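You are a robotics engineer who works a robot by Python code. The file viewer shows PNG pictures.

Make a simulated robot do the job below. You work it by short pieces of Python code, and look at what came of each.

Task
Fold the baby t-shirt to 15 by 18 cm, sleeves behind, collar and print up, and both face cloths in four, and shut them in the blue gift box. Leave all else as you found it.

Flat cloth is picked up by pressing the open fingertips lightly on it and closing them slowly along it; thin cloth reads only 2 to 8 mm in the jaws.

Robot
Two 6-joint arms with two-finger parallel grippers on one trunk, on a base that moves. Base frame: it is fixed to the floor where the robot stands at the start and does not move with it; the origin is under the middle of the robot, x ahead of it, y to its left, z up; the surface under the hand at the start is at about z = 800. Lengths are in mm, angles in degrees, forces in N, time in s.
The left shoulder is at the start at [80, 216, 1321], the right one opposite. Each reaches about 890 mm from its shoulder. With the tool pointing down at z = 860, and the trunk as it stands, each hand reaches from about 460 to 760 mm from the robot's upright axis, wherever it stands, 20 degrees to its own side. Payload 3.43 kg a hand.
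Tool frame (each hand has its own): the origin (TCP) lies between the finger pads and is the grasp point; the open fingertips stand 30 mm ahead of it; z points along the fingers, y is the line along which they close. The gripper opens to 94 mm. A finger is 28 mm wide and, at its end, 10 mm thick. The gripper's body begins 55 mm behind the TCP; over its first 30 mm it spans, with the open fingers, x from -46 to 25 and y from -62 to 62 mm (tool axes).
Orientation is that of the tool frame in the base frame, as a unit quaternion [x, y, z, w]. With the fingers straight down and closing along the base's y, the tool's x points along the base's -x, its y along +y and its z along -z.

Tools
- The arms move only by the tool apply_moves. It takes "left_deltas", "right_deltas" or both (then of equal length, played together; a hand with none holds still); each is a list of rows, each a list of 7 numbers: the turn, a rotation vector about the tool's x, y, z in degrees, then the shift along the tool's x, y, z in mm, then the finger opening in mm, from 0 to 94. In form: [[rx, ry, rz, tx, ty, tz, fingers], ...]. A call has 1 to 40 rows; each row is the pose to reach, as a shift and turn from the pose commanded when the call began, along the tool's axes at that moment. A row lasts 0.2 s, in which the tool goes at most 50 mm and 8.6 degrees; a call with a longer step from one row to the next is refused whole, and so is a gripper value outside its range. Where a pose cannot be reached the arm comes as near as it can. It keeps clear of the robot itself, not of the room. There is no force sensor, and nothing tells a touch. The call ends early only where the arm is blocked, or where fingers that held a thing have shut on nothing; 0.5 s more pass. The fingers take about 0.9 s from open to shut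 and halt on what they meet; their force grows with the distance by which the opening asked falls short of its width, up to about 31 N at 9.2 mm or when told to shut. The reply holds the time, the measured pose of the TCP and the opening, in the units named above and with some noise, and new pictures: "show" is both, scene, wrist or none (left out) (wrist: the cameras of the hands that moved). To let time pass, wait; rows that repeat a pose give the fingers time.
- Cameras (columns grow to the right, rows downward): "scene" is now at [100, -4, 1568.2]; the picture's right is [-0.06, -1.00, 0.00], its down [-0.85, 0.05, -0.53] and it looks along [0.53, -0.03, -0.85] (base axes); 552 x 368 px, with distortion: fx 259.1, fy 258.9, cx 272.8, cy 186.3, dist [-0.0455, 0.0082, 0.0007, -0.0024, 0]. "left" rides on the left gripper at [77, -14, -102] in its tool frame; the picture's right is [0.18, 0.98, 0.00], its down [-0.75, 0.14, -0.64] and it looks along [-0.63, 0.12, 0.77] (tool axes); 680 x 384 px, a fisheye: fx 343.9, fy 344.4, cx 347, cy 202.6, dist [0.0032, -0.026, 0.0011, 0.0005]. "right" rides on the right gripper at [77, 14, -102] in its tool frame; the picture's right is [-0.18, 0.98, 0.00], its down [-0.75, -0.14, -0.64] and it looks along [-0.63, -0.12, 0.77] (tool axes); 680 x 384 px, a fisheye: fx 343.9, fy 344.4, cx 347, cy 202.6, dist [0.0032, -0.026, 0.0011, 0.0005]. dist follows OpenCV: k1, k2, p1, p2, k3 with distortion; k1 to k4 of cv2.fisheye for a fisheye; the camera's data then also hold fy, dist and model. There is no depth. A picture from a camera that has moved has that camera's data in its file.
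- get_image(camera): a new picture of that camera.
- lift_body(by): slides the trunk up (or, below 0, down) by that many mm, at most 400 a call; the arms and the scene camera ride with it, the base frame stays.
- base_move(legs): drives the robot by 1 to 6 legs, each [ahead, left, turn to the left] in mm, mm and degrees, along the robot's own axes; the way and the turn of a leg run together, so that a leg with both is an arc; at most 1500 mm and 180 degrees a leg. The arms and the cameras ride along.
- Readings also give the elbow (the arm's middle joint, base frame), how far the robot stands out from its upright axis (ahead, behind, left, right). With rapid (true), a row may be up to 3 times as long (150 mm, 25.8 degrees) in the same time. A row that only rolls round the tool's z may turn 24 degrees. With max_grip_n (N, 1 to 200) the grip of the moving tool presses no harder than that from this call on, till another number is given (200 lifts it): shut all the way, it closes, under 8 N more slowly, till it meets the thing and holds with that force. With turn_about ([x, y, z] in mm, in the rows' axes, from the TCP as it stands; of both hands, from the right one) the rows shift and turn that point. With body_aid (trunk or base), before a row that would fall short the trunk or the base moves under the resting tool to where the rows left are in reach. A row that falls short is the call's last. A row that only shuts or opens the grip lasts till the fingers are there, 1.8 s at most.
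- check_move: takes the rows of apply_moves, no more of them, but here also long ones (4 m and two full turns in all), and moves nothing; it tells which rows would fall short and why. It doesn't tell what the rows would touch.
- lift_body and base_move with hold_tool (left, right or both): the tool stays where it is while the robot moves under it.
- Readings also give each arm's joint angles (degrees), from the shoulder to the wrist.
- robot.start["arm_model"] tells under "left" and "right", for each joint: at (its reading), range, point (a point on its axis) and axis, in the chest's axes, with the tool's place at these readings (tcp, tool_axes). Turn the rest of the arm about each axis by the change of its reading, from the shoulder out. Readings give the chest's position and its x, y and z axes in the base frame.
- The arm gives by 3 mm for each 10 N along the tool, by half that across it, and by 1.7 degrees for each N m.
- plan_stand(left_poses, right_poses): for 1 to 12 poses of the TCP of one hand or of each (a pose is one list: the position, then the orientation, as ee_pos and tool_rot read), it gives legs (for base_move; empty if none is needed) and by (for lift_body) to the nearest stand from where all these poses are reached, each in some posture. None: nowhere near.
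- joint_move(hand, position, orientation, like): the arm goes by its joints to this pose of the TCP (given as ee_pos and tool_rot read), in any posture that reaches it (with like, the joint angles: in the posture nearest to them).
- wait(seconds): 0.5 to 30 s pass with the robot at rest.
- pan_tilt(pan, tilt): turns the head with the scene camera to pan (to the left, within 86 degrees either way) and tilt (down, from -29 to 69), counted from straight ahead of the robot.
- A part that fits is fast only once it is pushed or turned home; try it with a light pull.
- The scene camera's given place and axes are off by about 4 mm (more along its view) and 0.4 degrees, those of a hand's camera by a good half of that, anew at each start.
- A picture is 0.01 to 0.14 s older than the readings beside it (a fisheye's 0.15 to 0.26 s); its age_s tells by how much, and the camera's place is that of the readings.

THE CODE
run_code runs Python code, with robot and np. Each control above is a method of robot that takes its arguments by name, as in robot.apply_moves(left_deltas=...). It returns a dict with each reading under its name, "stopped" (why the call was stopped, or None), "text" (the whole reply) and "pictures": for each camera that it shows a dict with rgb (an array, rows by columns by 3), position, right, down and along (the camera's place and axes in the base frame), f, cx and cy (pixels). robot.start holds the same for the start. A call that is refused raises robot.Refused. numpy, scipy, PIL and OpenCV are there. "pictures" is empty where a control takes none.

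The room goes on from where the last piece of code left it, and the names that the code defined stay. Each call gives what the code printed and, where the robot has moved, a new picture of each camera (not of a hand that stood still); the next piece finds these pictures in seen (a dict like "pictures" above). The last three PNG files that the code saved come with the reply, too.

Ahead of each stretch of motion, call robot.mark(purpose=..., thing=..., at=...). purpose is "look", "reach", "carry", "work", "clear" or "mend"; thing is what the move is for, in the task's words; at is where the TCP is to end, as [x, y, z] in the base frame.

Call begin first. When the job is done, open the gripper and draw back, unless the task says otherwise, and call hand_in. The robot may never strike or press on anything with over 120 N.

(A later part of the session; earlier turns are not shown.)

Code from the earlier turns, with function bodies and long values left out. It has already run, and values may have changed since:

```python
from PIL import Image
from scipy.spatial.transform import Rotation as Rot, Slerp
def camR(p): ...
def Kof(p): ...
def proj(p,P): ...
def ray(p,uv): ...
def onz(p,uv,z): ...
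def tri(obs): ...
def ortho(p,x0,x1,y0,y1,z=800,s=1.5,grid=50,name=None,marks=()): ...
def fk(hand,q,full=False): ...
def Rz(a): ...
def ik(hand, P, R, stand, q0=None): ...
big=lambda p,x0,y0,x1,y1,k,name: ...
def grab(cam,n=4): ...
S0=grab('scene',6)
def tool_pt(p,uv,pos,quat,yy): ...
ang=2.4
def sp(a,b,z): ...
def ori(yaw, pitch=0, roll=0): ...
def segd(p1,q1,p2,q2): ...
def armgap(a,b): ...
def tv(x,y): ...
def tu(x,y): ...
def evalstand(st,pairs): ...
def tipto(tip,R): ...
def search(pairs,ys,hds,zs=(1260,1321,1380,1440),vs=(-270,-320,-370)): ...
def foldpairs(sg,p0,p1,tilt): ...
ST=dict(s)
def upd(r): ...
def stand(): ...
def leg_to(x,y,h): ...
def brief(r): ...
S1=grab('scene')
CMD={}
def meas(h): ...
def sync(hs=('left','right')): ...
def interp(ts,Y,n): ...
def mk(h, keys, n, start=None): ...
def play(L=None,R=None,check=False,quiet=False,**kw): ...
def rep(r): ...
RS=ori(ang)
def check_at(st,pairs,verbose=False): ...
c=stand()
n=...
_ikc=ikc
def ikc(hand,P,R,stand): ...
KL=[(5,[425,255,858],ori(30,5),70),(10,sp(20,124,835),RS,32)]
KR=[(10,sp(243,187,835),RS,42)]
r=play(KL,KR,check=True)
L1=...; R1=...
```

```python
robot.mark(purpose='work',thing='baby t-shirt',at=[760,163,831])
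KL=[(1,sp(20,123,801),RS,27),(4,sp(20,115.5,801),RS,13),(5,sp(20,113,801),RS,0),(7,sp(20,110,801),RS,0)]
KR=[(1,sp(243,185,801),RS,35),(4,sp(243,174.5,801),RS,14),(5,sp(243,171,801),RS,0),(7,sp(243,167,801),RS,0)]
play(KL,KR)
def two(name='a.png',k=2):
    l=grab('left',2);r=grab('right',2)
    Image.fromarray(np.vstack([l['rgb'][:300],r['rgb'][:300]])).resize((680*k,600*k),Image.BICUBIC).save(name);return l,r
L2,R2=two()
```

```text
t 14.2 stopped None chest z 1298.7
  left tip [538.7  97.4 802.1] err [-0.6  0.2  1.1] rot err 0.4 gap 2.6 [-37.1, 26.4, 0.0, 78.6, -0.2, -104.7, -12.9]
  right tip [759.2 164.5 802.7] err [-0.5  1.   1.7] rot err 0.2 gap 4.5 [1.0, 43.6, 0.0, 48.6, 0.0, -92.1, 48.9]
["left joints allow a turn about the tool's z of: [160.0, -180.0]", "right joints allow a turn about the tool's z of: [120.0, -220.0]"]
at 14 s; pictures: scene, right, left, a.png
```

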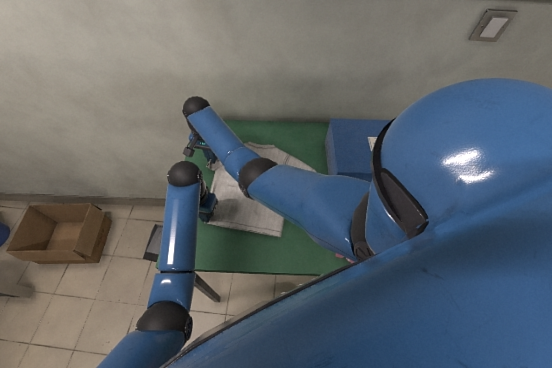

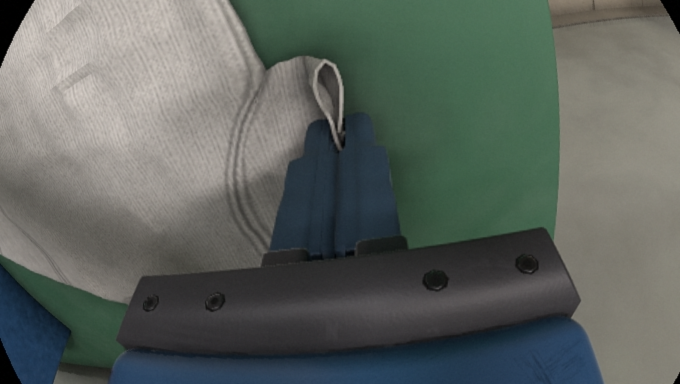

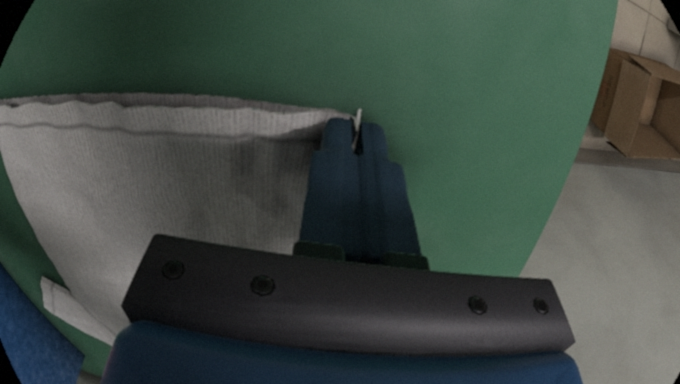

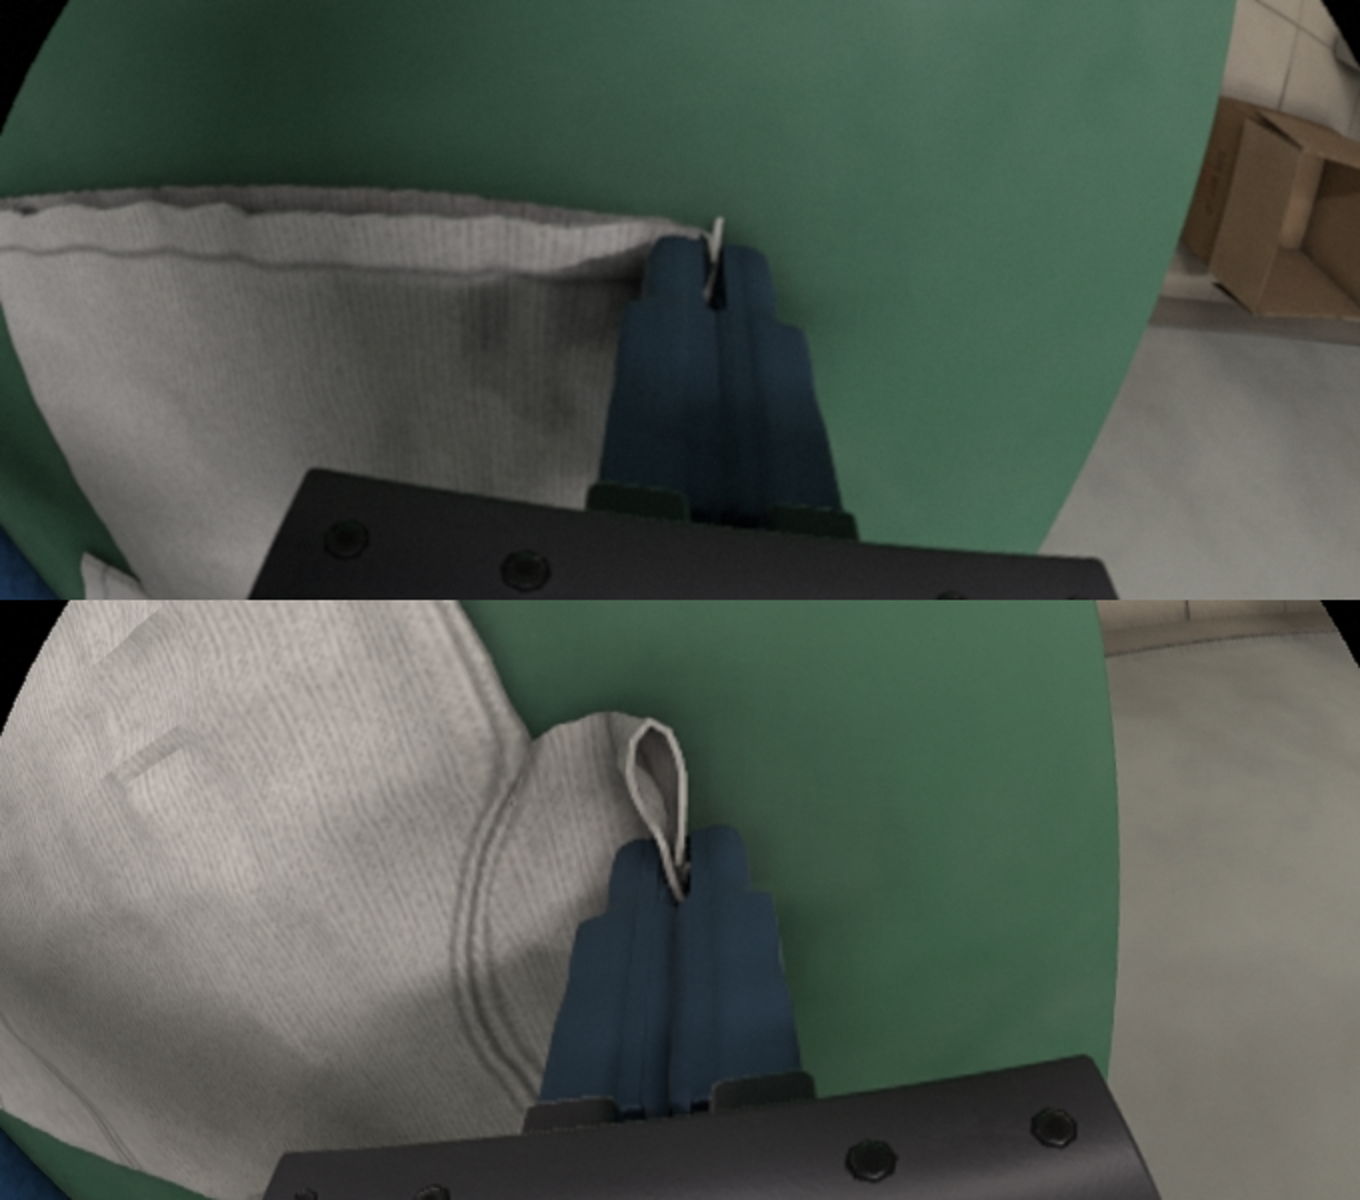

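```python
def arc(sg,a0,a1,b0,b1,h,z1,pitch,tilt,n=12,t0=0):
    ks=[]
    for i in range(1,n+1):
        u=i/n;u=u*u*(3-2*u)*.6+u*.4;th=np.pi*u
        b=(b0+b1)/2+(b0-b1)/2*np.cos(th);z=801+h*np.sin(th)+(z1-801)*u
        ks.append((t0+i,sp(a0+(a1-a0)*u,sg*b,z),ori(ang,pitch*min(1,u*1.6),sg*tilt*u),0))
    return ks
robot.mark(purpose='work',thing='baby t-shirt',at=[755,-25,840])
KL=arc(1,20,20,110,45,26,813,8,20);KR=arc(1,243,244,167,-11,68,813,10,25)
r=play(KL,KR,check=True)
if 'every row' in r['text']:
    play(KL,KR);L3,R3=two()
    S3=grab('scene');ortho(S3,480,920,-250,250,z=806,s=2,name='b.png')
```

```text
left max step 12.2 2.6 margins [10, 9, 9, 9, 9, 10, 9, 6, 5, 3, 3, 2]
right max step 31.3 3.2 margins [20, 18, 15, 13, 11, 10, 11, 13, 16, 19, 22, 25]
gap [52, 52, 53, 57, 63, 70, 77, 82, 86, 88, 89, 89]
every row is in reach
t 17.3 stopped None chest z 1298.6
  left tip [541.7  32.5 812.8] err [-0.3  0.3 -0.2] rot err 0.2 gap 2.6 [-53.8, 19.0, 0.0, 89.0, -20.8, -100.1, -2.7]
  right tip [768.1 -14.5 812.4] err [ 0.  -0.2 -0.6] rot err 0.4 gap 4.5 [23.8, 7.2, 0.0, 103.7, 17.0, -90.1, 31.4]
["left joints allow a turn about the tool's z of: [170.0, -170.0]", "right joints allow a turn about the tool's z of: [140.0, -200.0]"]
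at 17 s; pictures: scene, right, left, a.png, b.png
```

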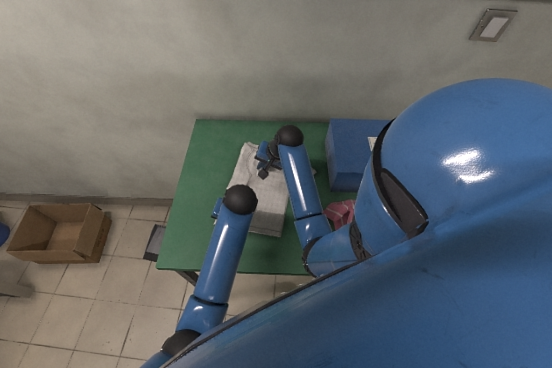

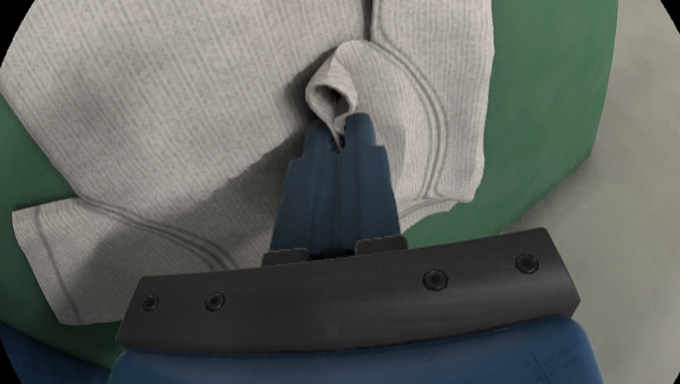

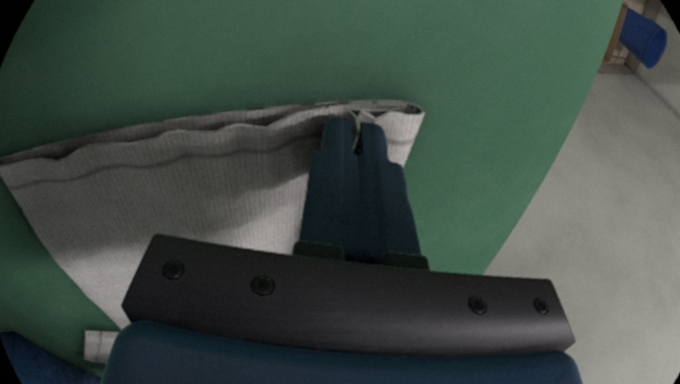

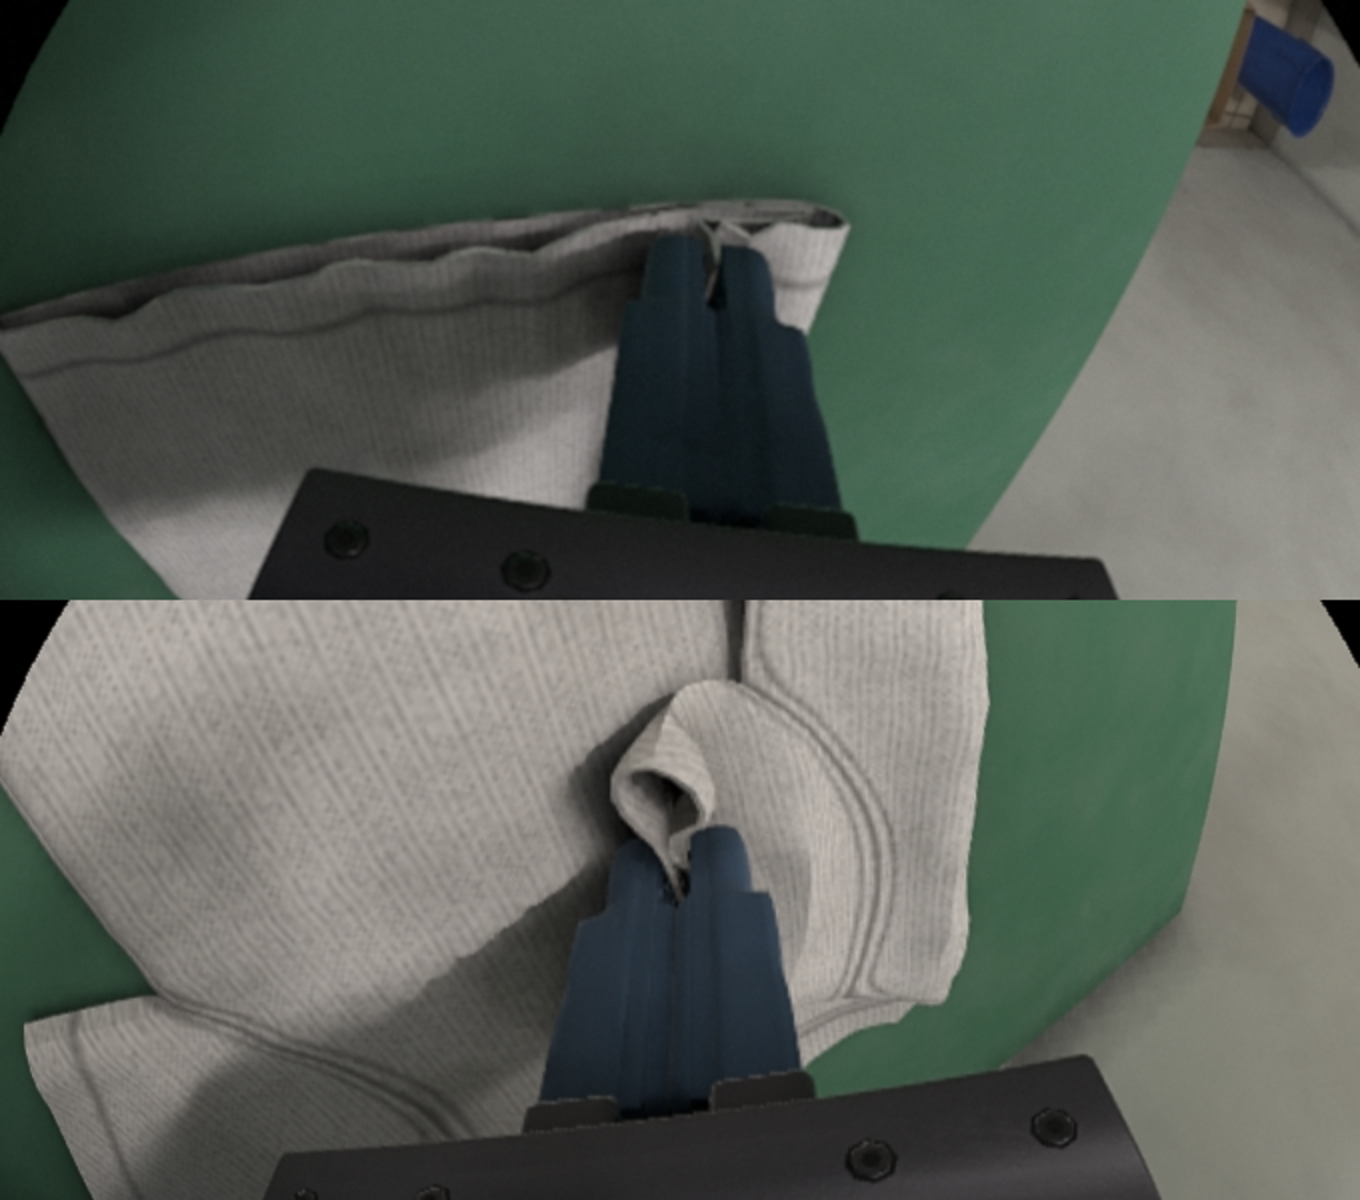

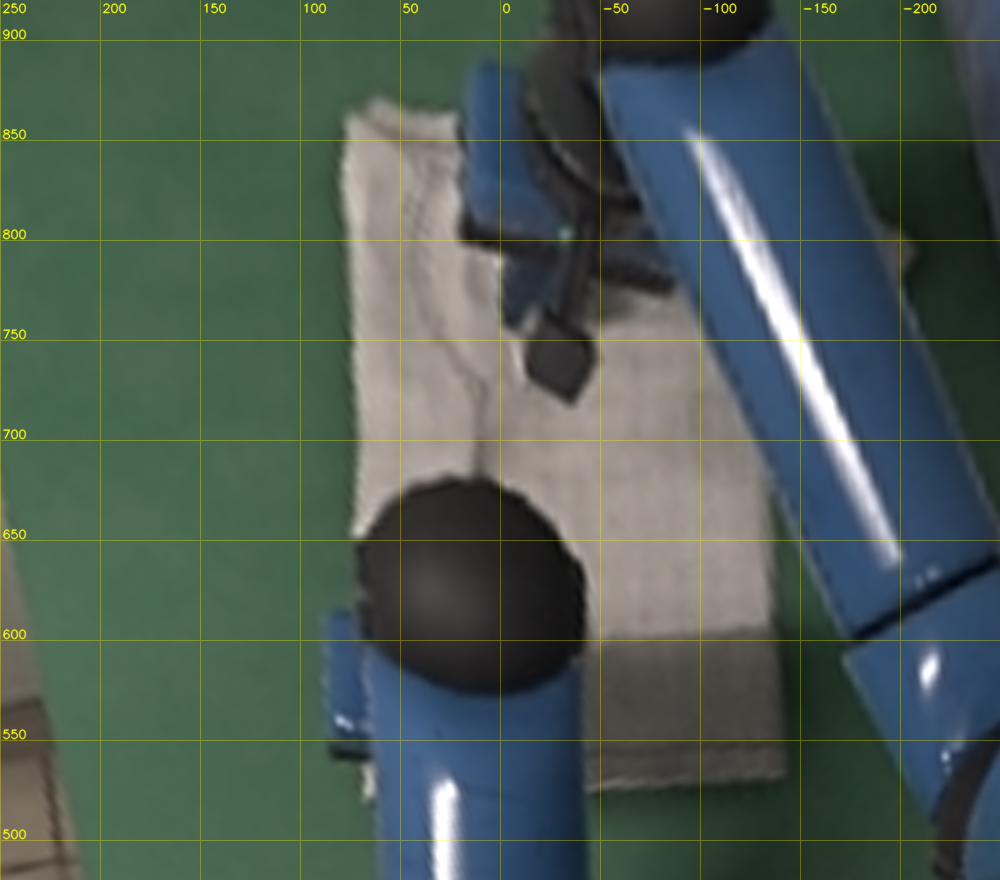

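```python
robot.mark(purpose='clear',thing='baby t-shirt',at=[770,-75,900])
KL=[(2,sp(20,42,815),ori(ang,8,15),26),(4,sp(20,30,815),ori(ang,8,8),32),(7,sp(20,4,817),ori(ang,6,2),32),(11,sp(15,-8,870),ori(ang,8,0),32)]
KR=[(2,sp(244,-15,816),ori(ang,10,20),30),(4,sp(244,-30,817),ori(ang,8,11),42),(7,sp(244,-66,819),ori(ang,8,5),42),(11,sp(244,-95,875),ori(ang,15,0),42)]
r=play(KL,KR,check=True)
if 'every row' in r['text']:
    play(KL,KR);L3,R3=two()
    S3=grab('scene');ortho(S3,480,920,-250,250,z=806,s=2,name='b.png')
```

```text
left max step 18.6 3.6 margins [3, 4, 5, 6, 6, 6, 6, 6, 6, 4, 2]
right max step 20.9 4.7 margins [23, 21, 17, 13, 12, 10, 9, 7, 5, 3, 3]
gap [91, 94, 96, 96, 96, 95, 94, 94, 92, 90, 89]
every row is in reach
t 19.9 stopped None chest z 1298.6
  left tip [538.6 -21.  869.8] err [-0.6 -0.1 -0.2] rot err 0.3 gap 31.8 [-50.6, 21.7, 0.0, 98.4, -0.2, -112.3, 0.4]
  right tip [771.8 -99.2 874.7] err [ 0.2 -1.  -0.3] rot err 0.1 gap 41.8 [20.8, 10.1, 0.0, 115.2, -7.9, -112.1, 25.4]
["left joints allow a turn about the tool's z of: [170.0, -170.0]", "right joints allow a turn about the tool's z of: [140.0, -190.0]"]
at 20 s; pictures: scene, right, left, a.png, b.png
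```

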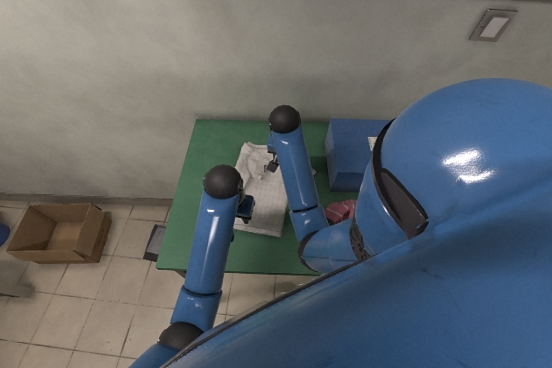

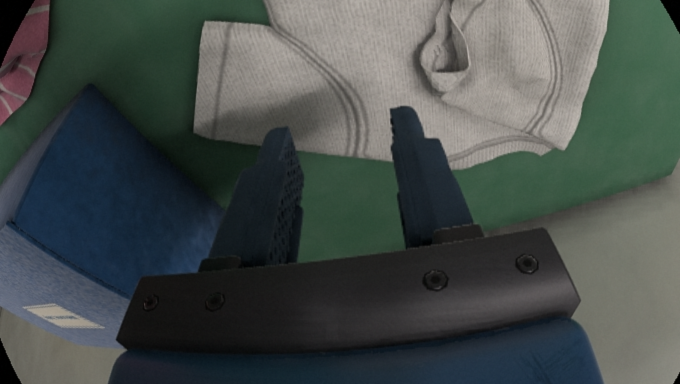

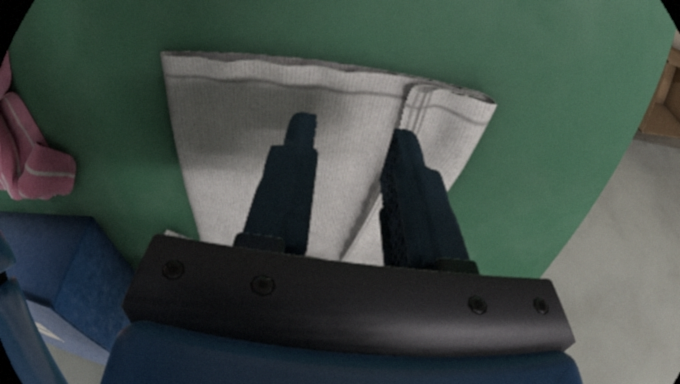

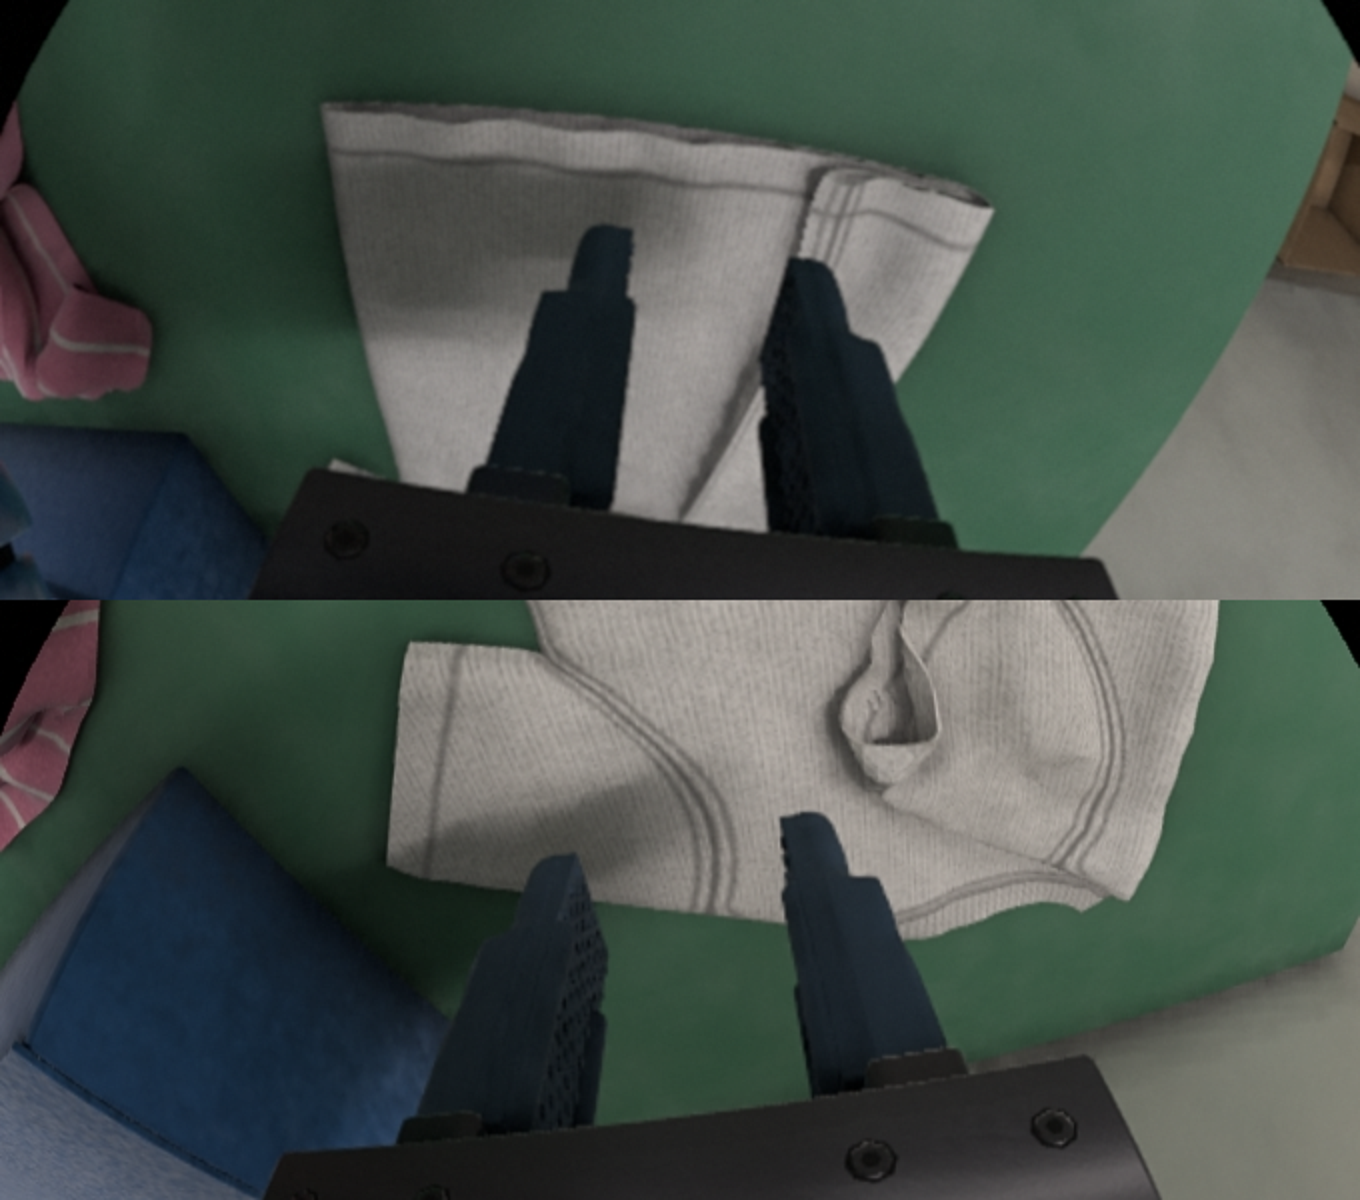

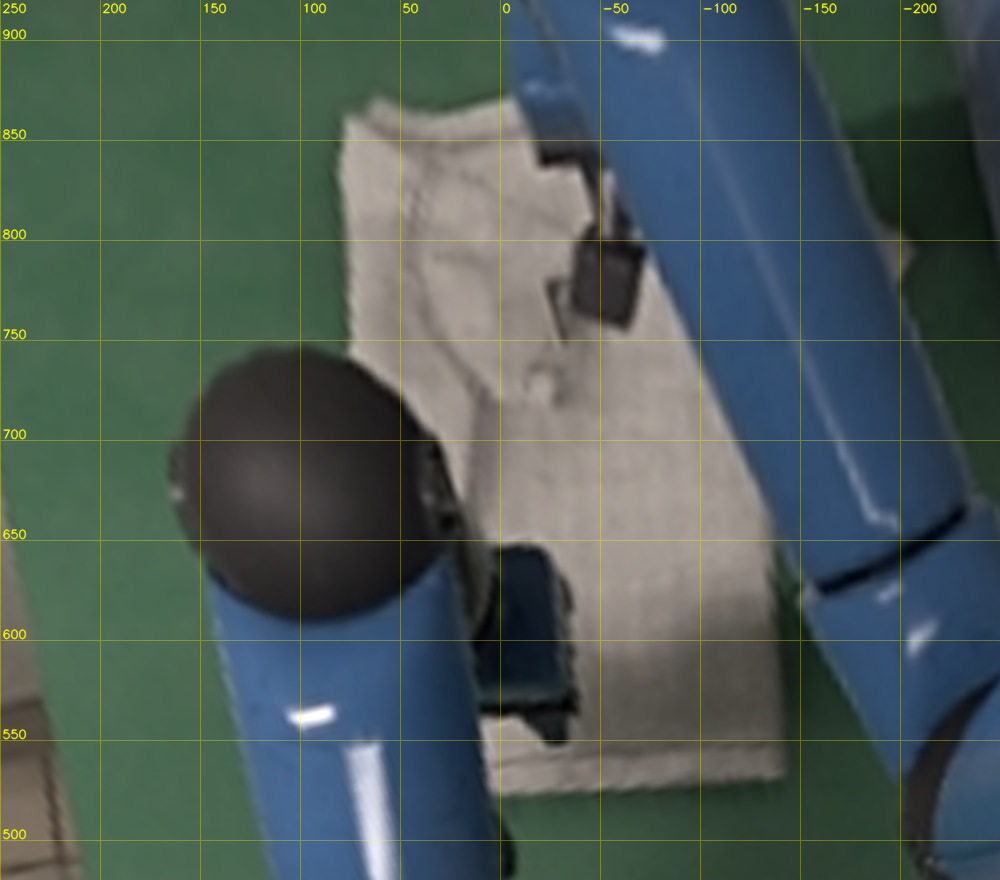

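```python
R3=grab('right');L3=grab('left')
big(R3,380,0,540,120,7,'a.png')
ortho(R3,680,900,-250,110,z=805,s=4,grid=20,name='b.png')
ortho(L3,490,740,-250,110,z=805,s=4,grid=20,name='c.png')
```

```text
at 20 s; pictures: a.png, b.png, c.png
```

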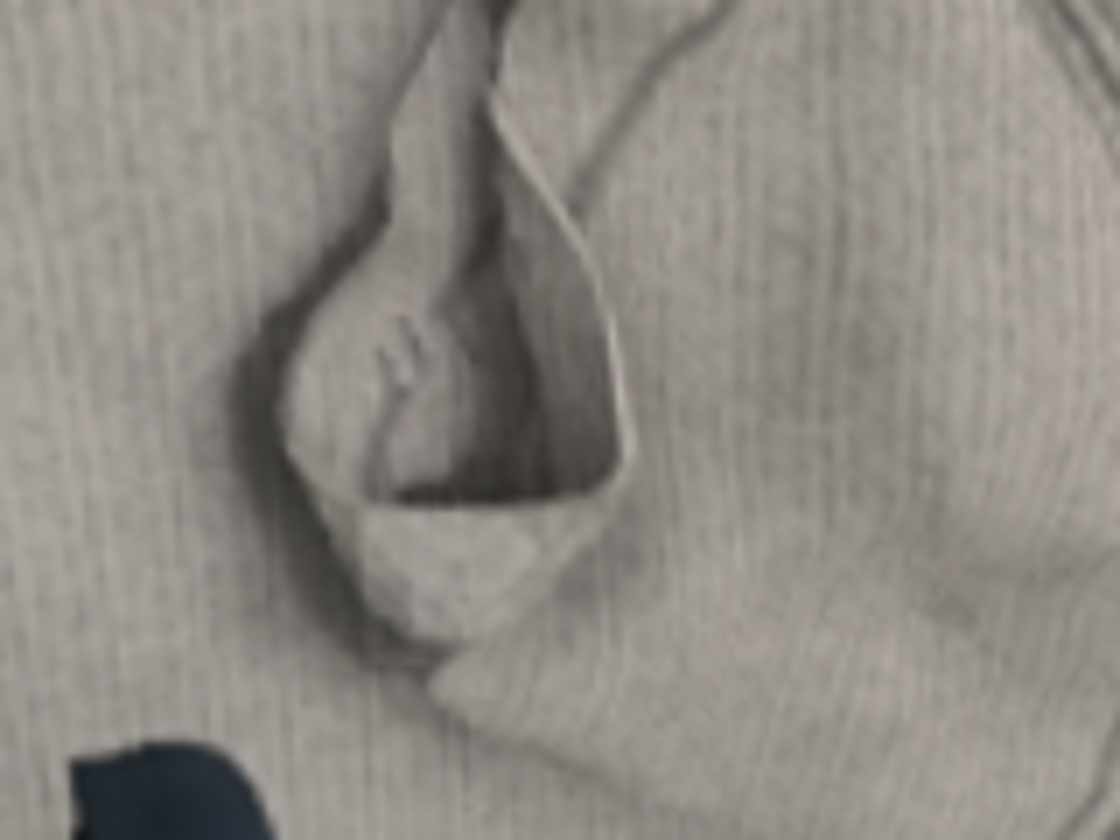

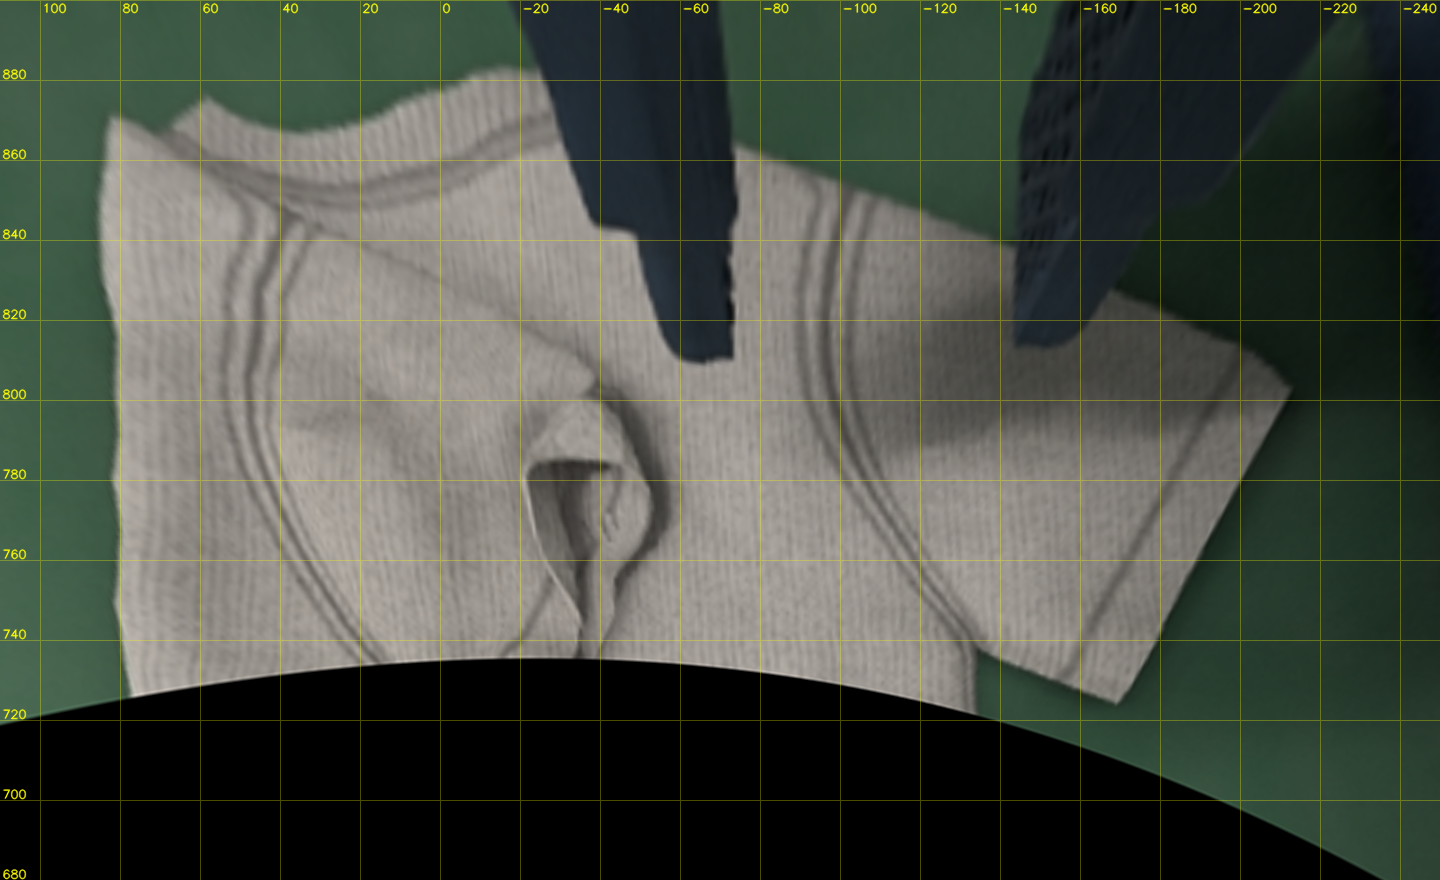

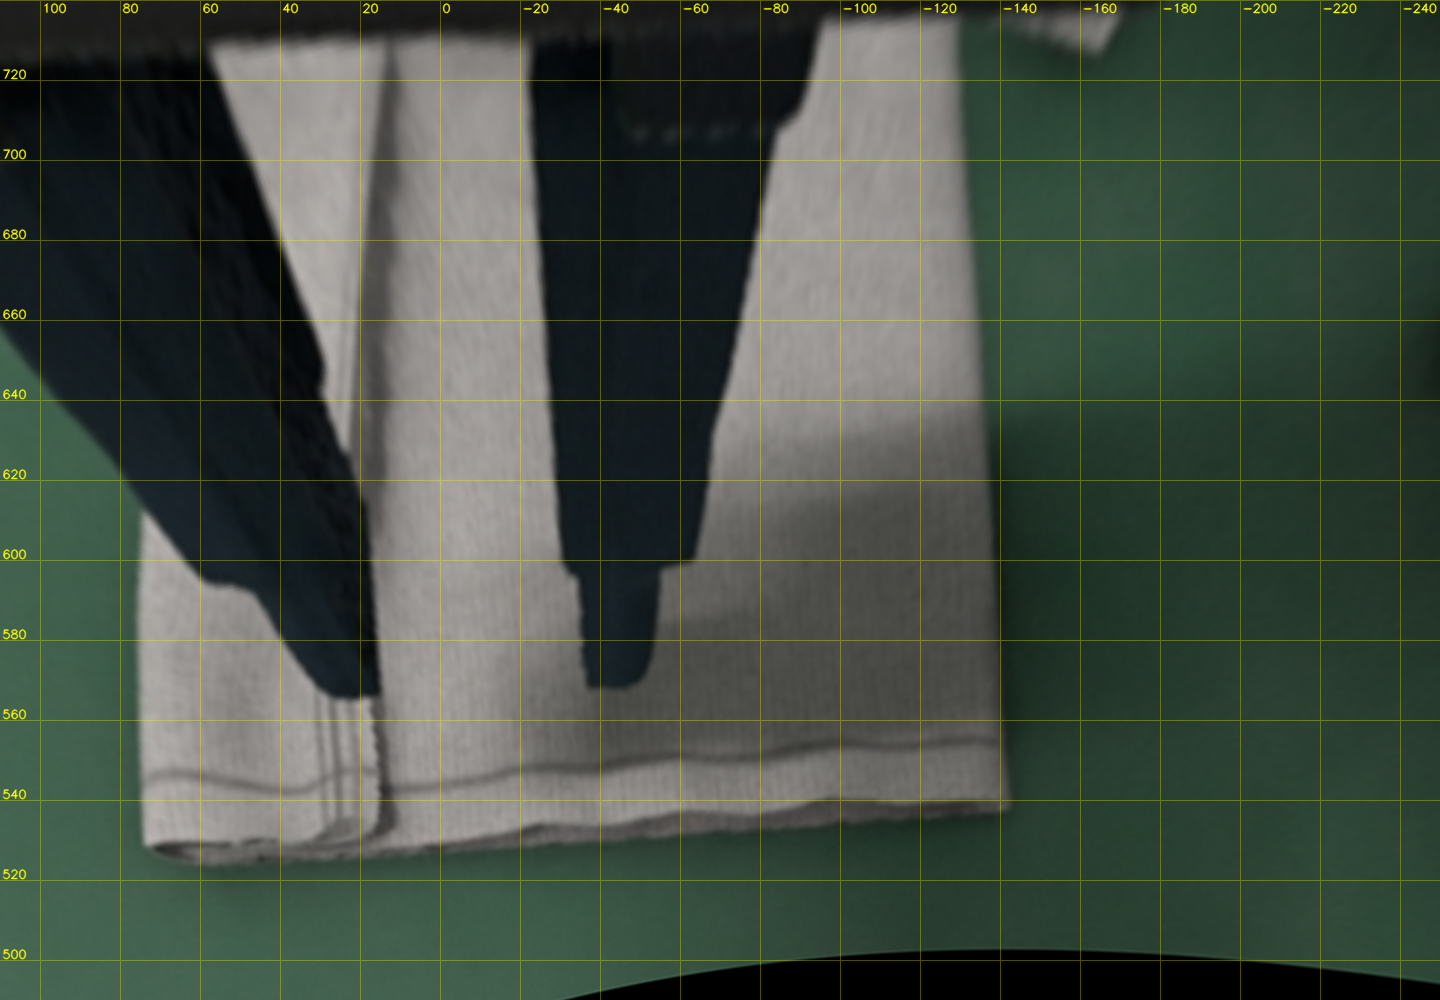

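```python
O=np.array([531.,-6.5])
robot.mark(purpose='reach',thing='baby t-shirt',at=[787,-195,835])
upd(robot.lift_body(by=80))
upd(robot.base_move(legs=[leg_to(178,-272,49.5)]));sync();print(stand(),CMD['left'][0],CMD['right'][0])
KL=[(8,sp(16,-100,880),ori(ang,2),32),(16,sp(20,-124,835),RS,32)]
KR=[(5,sp(245,-36,850),ori(ang,3),42),(8,sp(245,-38,810),RS,42),(13,sp(247,-92,808.5),RS,42),(16,sp(248,-140,845),RS,40),(19,sp(248,-197,835),RS,38)]
r=play(KL,KR,check=True)
```

```text
(179.4, -272.5, 49.6, 1378.3) [556.3 -79.5 978.9] [ 781.7 -168.3  983.1]
left max step 12.3 1.1 margins [2, 3, 4, 4, 3, 3, 2, 2, 1, 1, 1, 0, 0, 0, 0, 0, 0, 0, 0]
right max step 48.3 3.3 margins [3, 5, 8, 12, 15, 17, 20, 21, 20, 20, 19, 19, 18, 16, 12, 10, 10, 10, 11]
gap [80, 62, 41, 26, 18, 17, 16, 13, 12, 12, 14, 16, 18, 22, 28, 36, 48, 60, 65]
left hand would fall short: row 5, 6, 7, 8, 9, 10 (row 5: the arm would meet the other arm; short by 5.0 mm and 0.0 degrees; another posture of the arm reaches the last pose; with body_aid the robot looks for a place from which the rows are in reach)
at 23 s; pictures: scene, right, left
```

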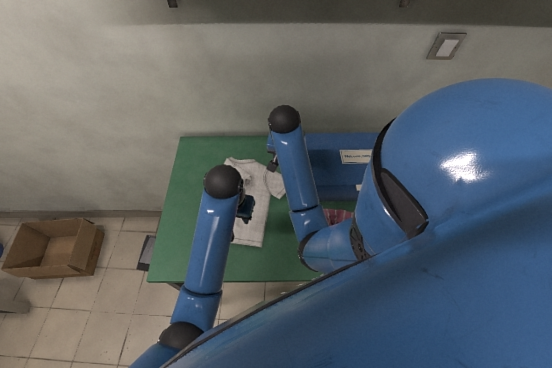

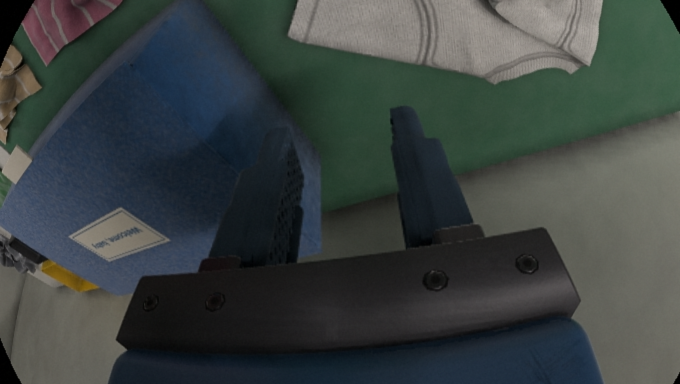

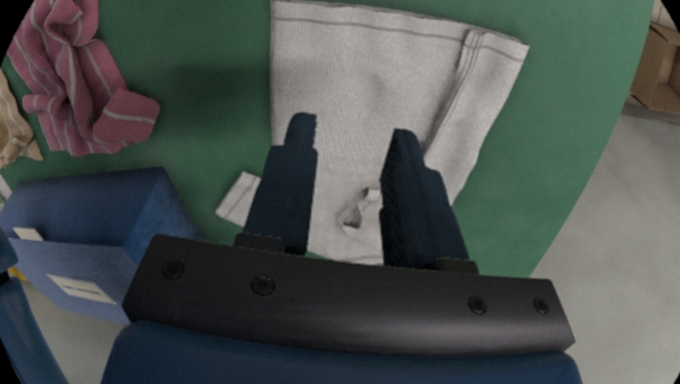

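```python
L4=grab('left');R4=grab('right');S4=grab('scene')
KL=[(8,sp(8,-58,900),ori(ang,4),32),(14,sp(14,-84,862),ori(ang,1),32),(20,sp(20,-123,835),RS,32)]
KR=[(6,sp(245,-37,850),ori(ang,3),42),(9,sp(245,-38,810),RS,42),(14,sp(247,-92,808.5),RS,42),(17,sp(248,-140,845),RS,40),(20,sp(248,-197,835),RS,38)]
r=play(KL,KR,check=True)
if 'every row' in r['text']:
    play(KL,KR);L5=grab('left');R5=grab('right')
    ortho(L5,490,690,-220,100,z=805,s=4,grid=20,name='a.png');ortho(R5,690,890,-260,100,z=805,s=4,grid=20,name='b.png')
```

```text
left max step 10.5 0.8 margins [2, 3, 3, 3, 4, 5, 5, 6, 7, 6, 6, 5, 4, 4, 3, 2, 1, 0, 0, 0]
right max step 39.7 2.8 margins [3, 4, 6, 9, 13, 15, 17, 20, 21, 21, 20, 19, 19, 18, 16, 12, 10, 10, 10, 11]
gap [84, 74, 62, 51, 46, 47, 51, 53, 52, 50, 49, 49, 50, 51, 52, 52, 52, 56, 63, 66]
every row is in reach
t 28.0 stopped None chest z 1378.3
  left tip [ 555.4 -127.1  834.5] err [-0.7  1.5 -0.5] rot err 0.3 gap 31.8 [-56.3, 22.4, 0.0, 76.4, 0.0, -98.6, 9.3]
  right tip [ 786.3 -191.5  835.3] err [-0.8  1.4  0.3] rot err 0.3 gap 38.7 [27.8, 11.1, 0.0, 92.9, 0.1, -104.1, 19.5]
["left joints allow a turn about the tool's z of: [180.0, -160.0]", "right joints allow a turn about the tool's z of: [150.0, -190.0]"]
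at 28 s; pictures: scene, right, left, a.png, b.png
```

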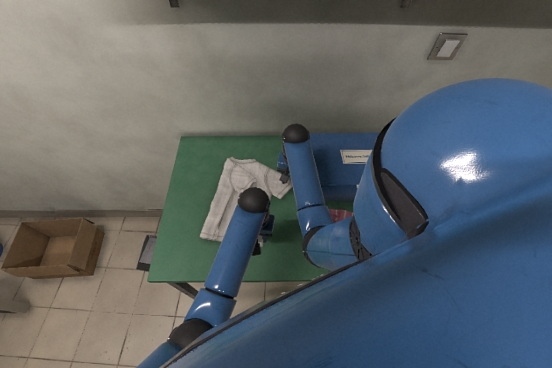

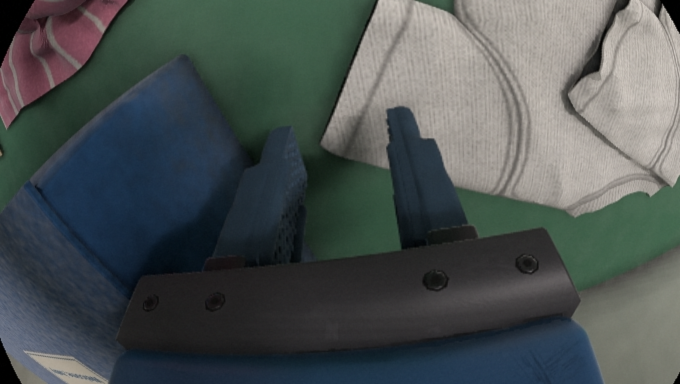

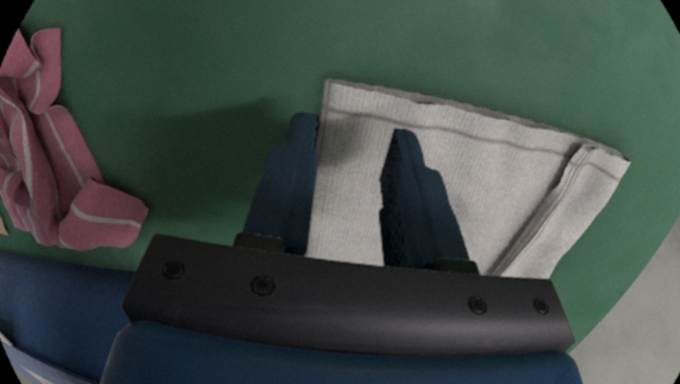

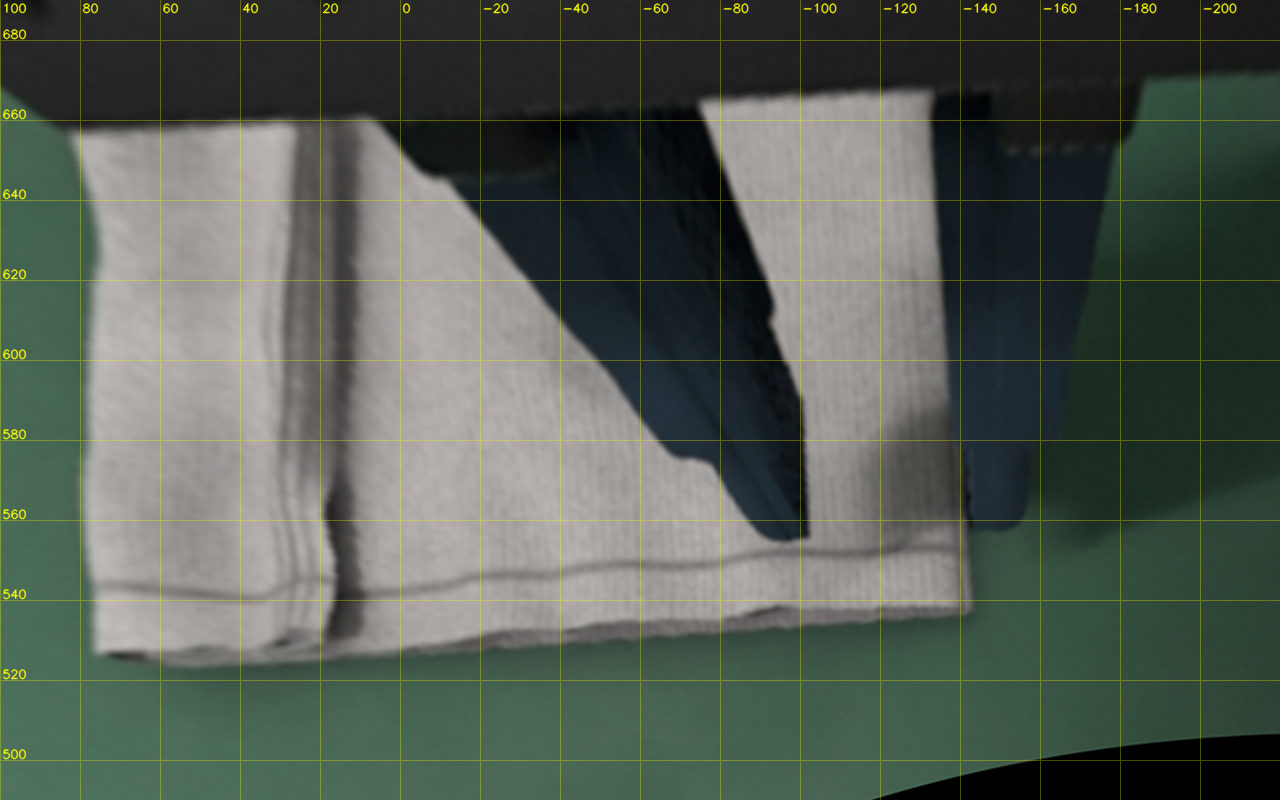

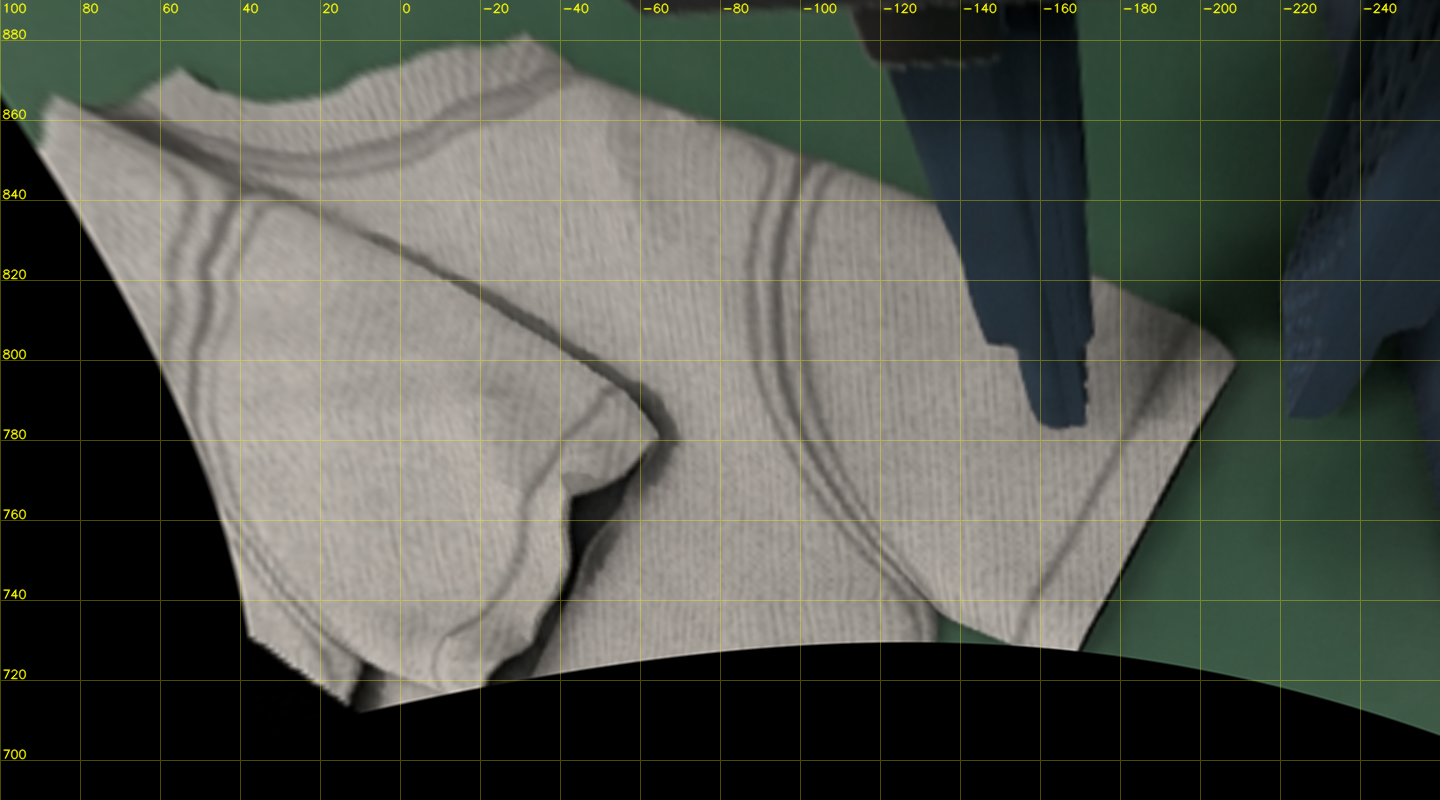

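```python
ps,qs=np.array(ST['right_ee_pos']),ST['right_tool_rot']
def tool_z(p,uv,zz):
    R=Rot.from_quat(qs).as_matrix();o=R.T@(p['position']-ps); v=R.T@ray(p,uv)[0]
    return (o+v*(zz-o[2])/v[2]).round(1)
print(tool_z(R5,(138,277),-55),tool_z(R5,(545,228),-55))
big(R4,0,0,340,300,4,'a.png');big(L4,0,150,240,340,6,'b.png');big(S4,285,120,400,215,11,'c.png')
```

```text
[ 23.7 -52.5 -55. ] [ 23.8  47.7 -55. ]
at 28 s; pictures: a.png, b.png, c.png
```

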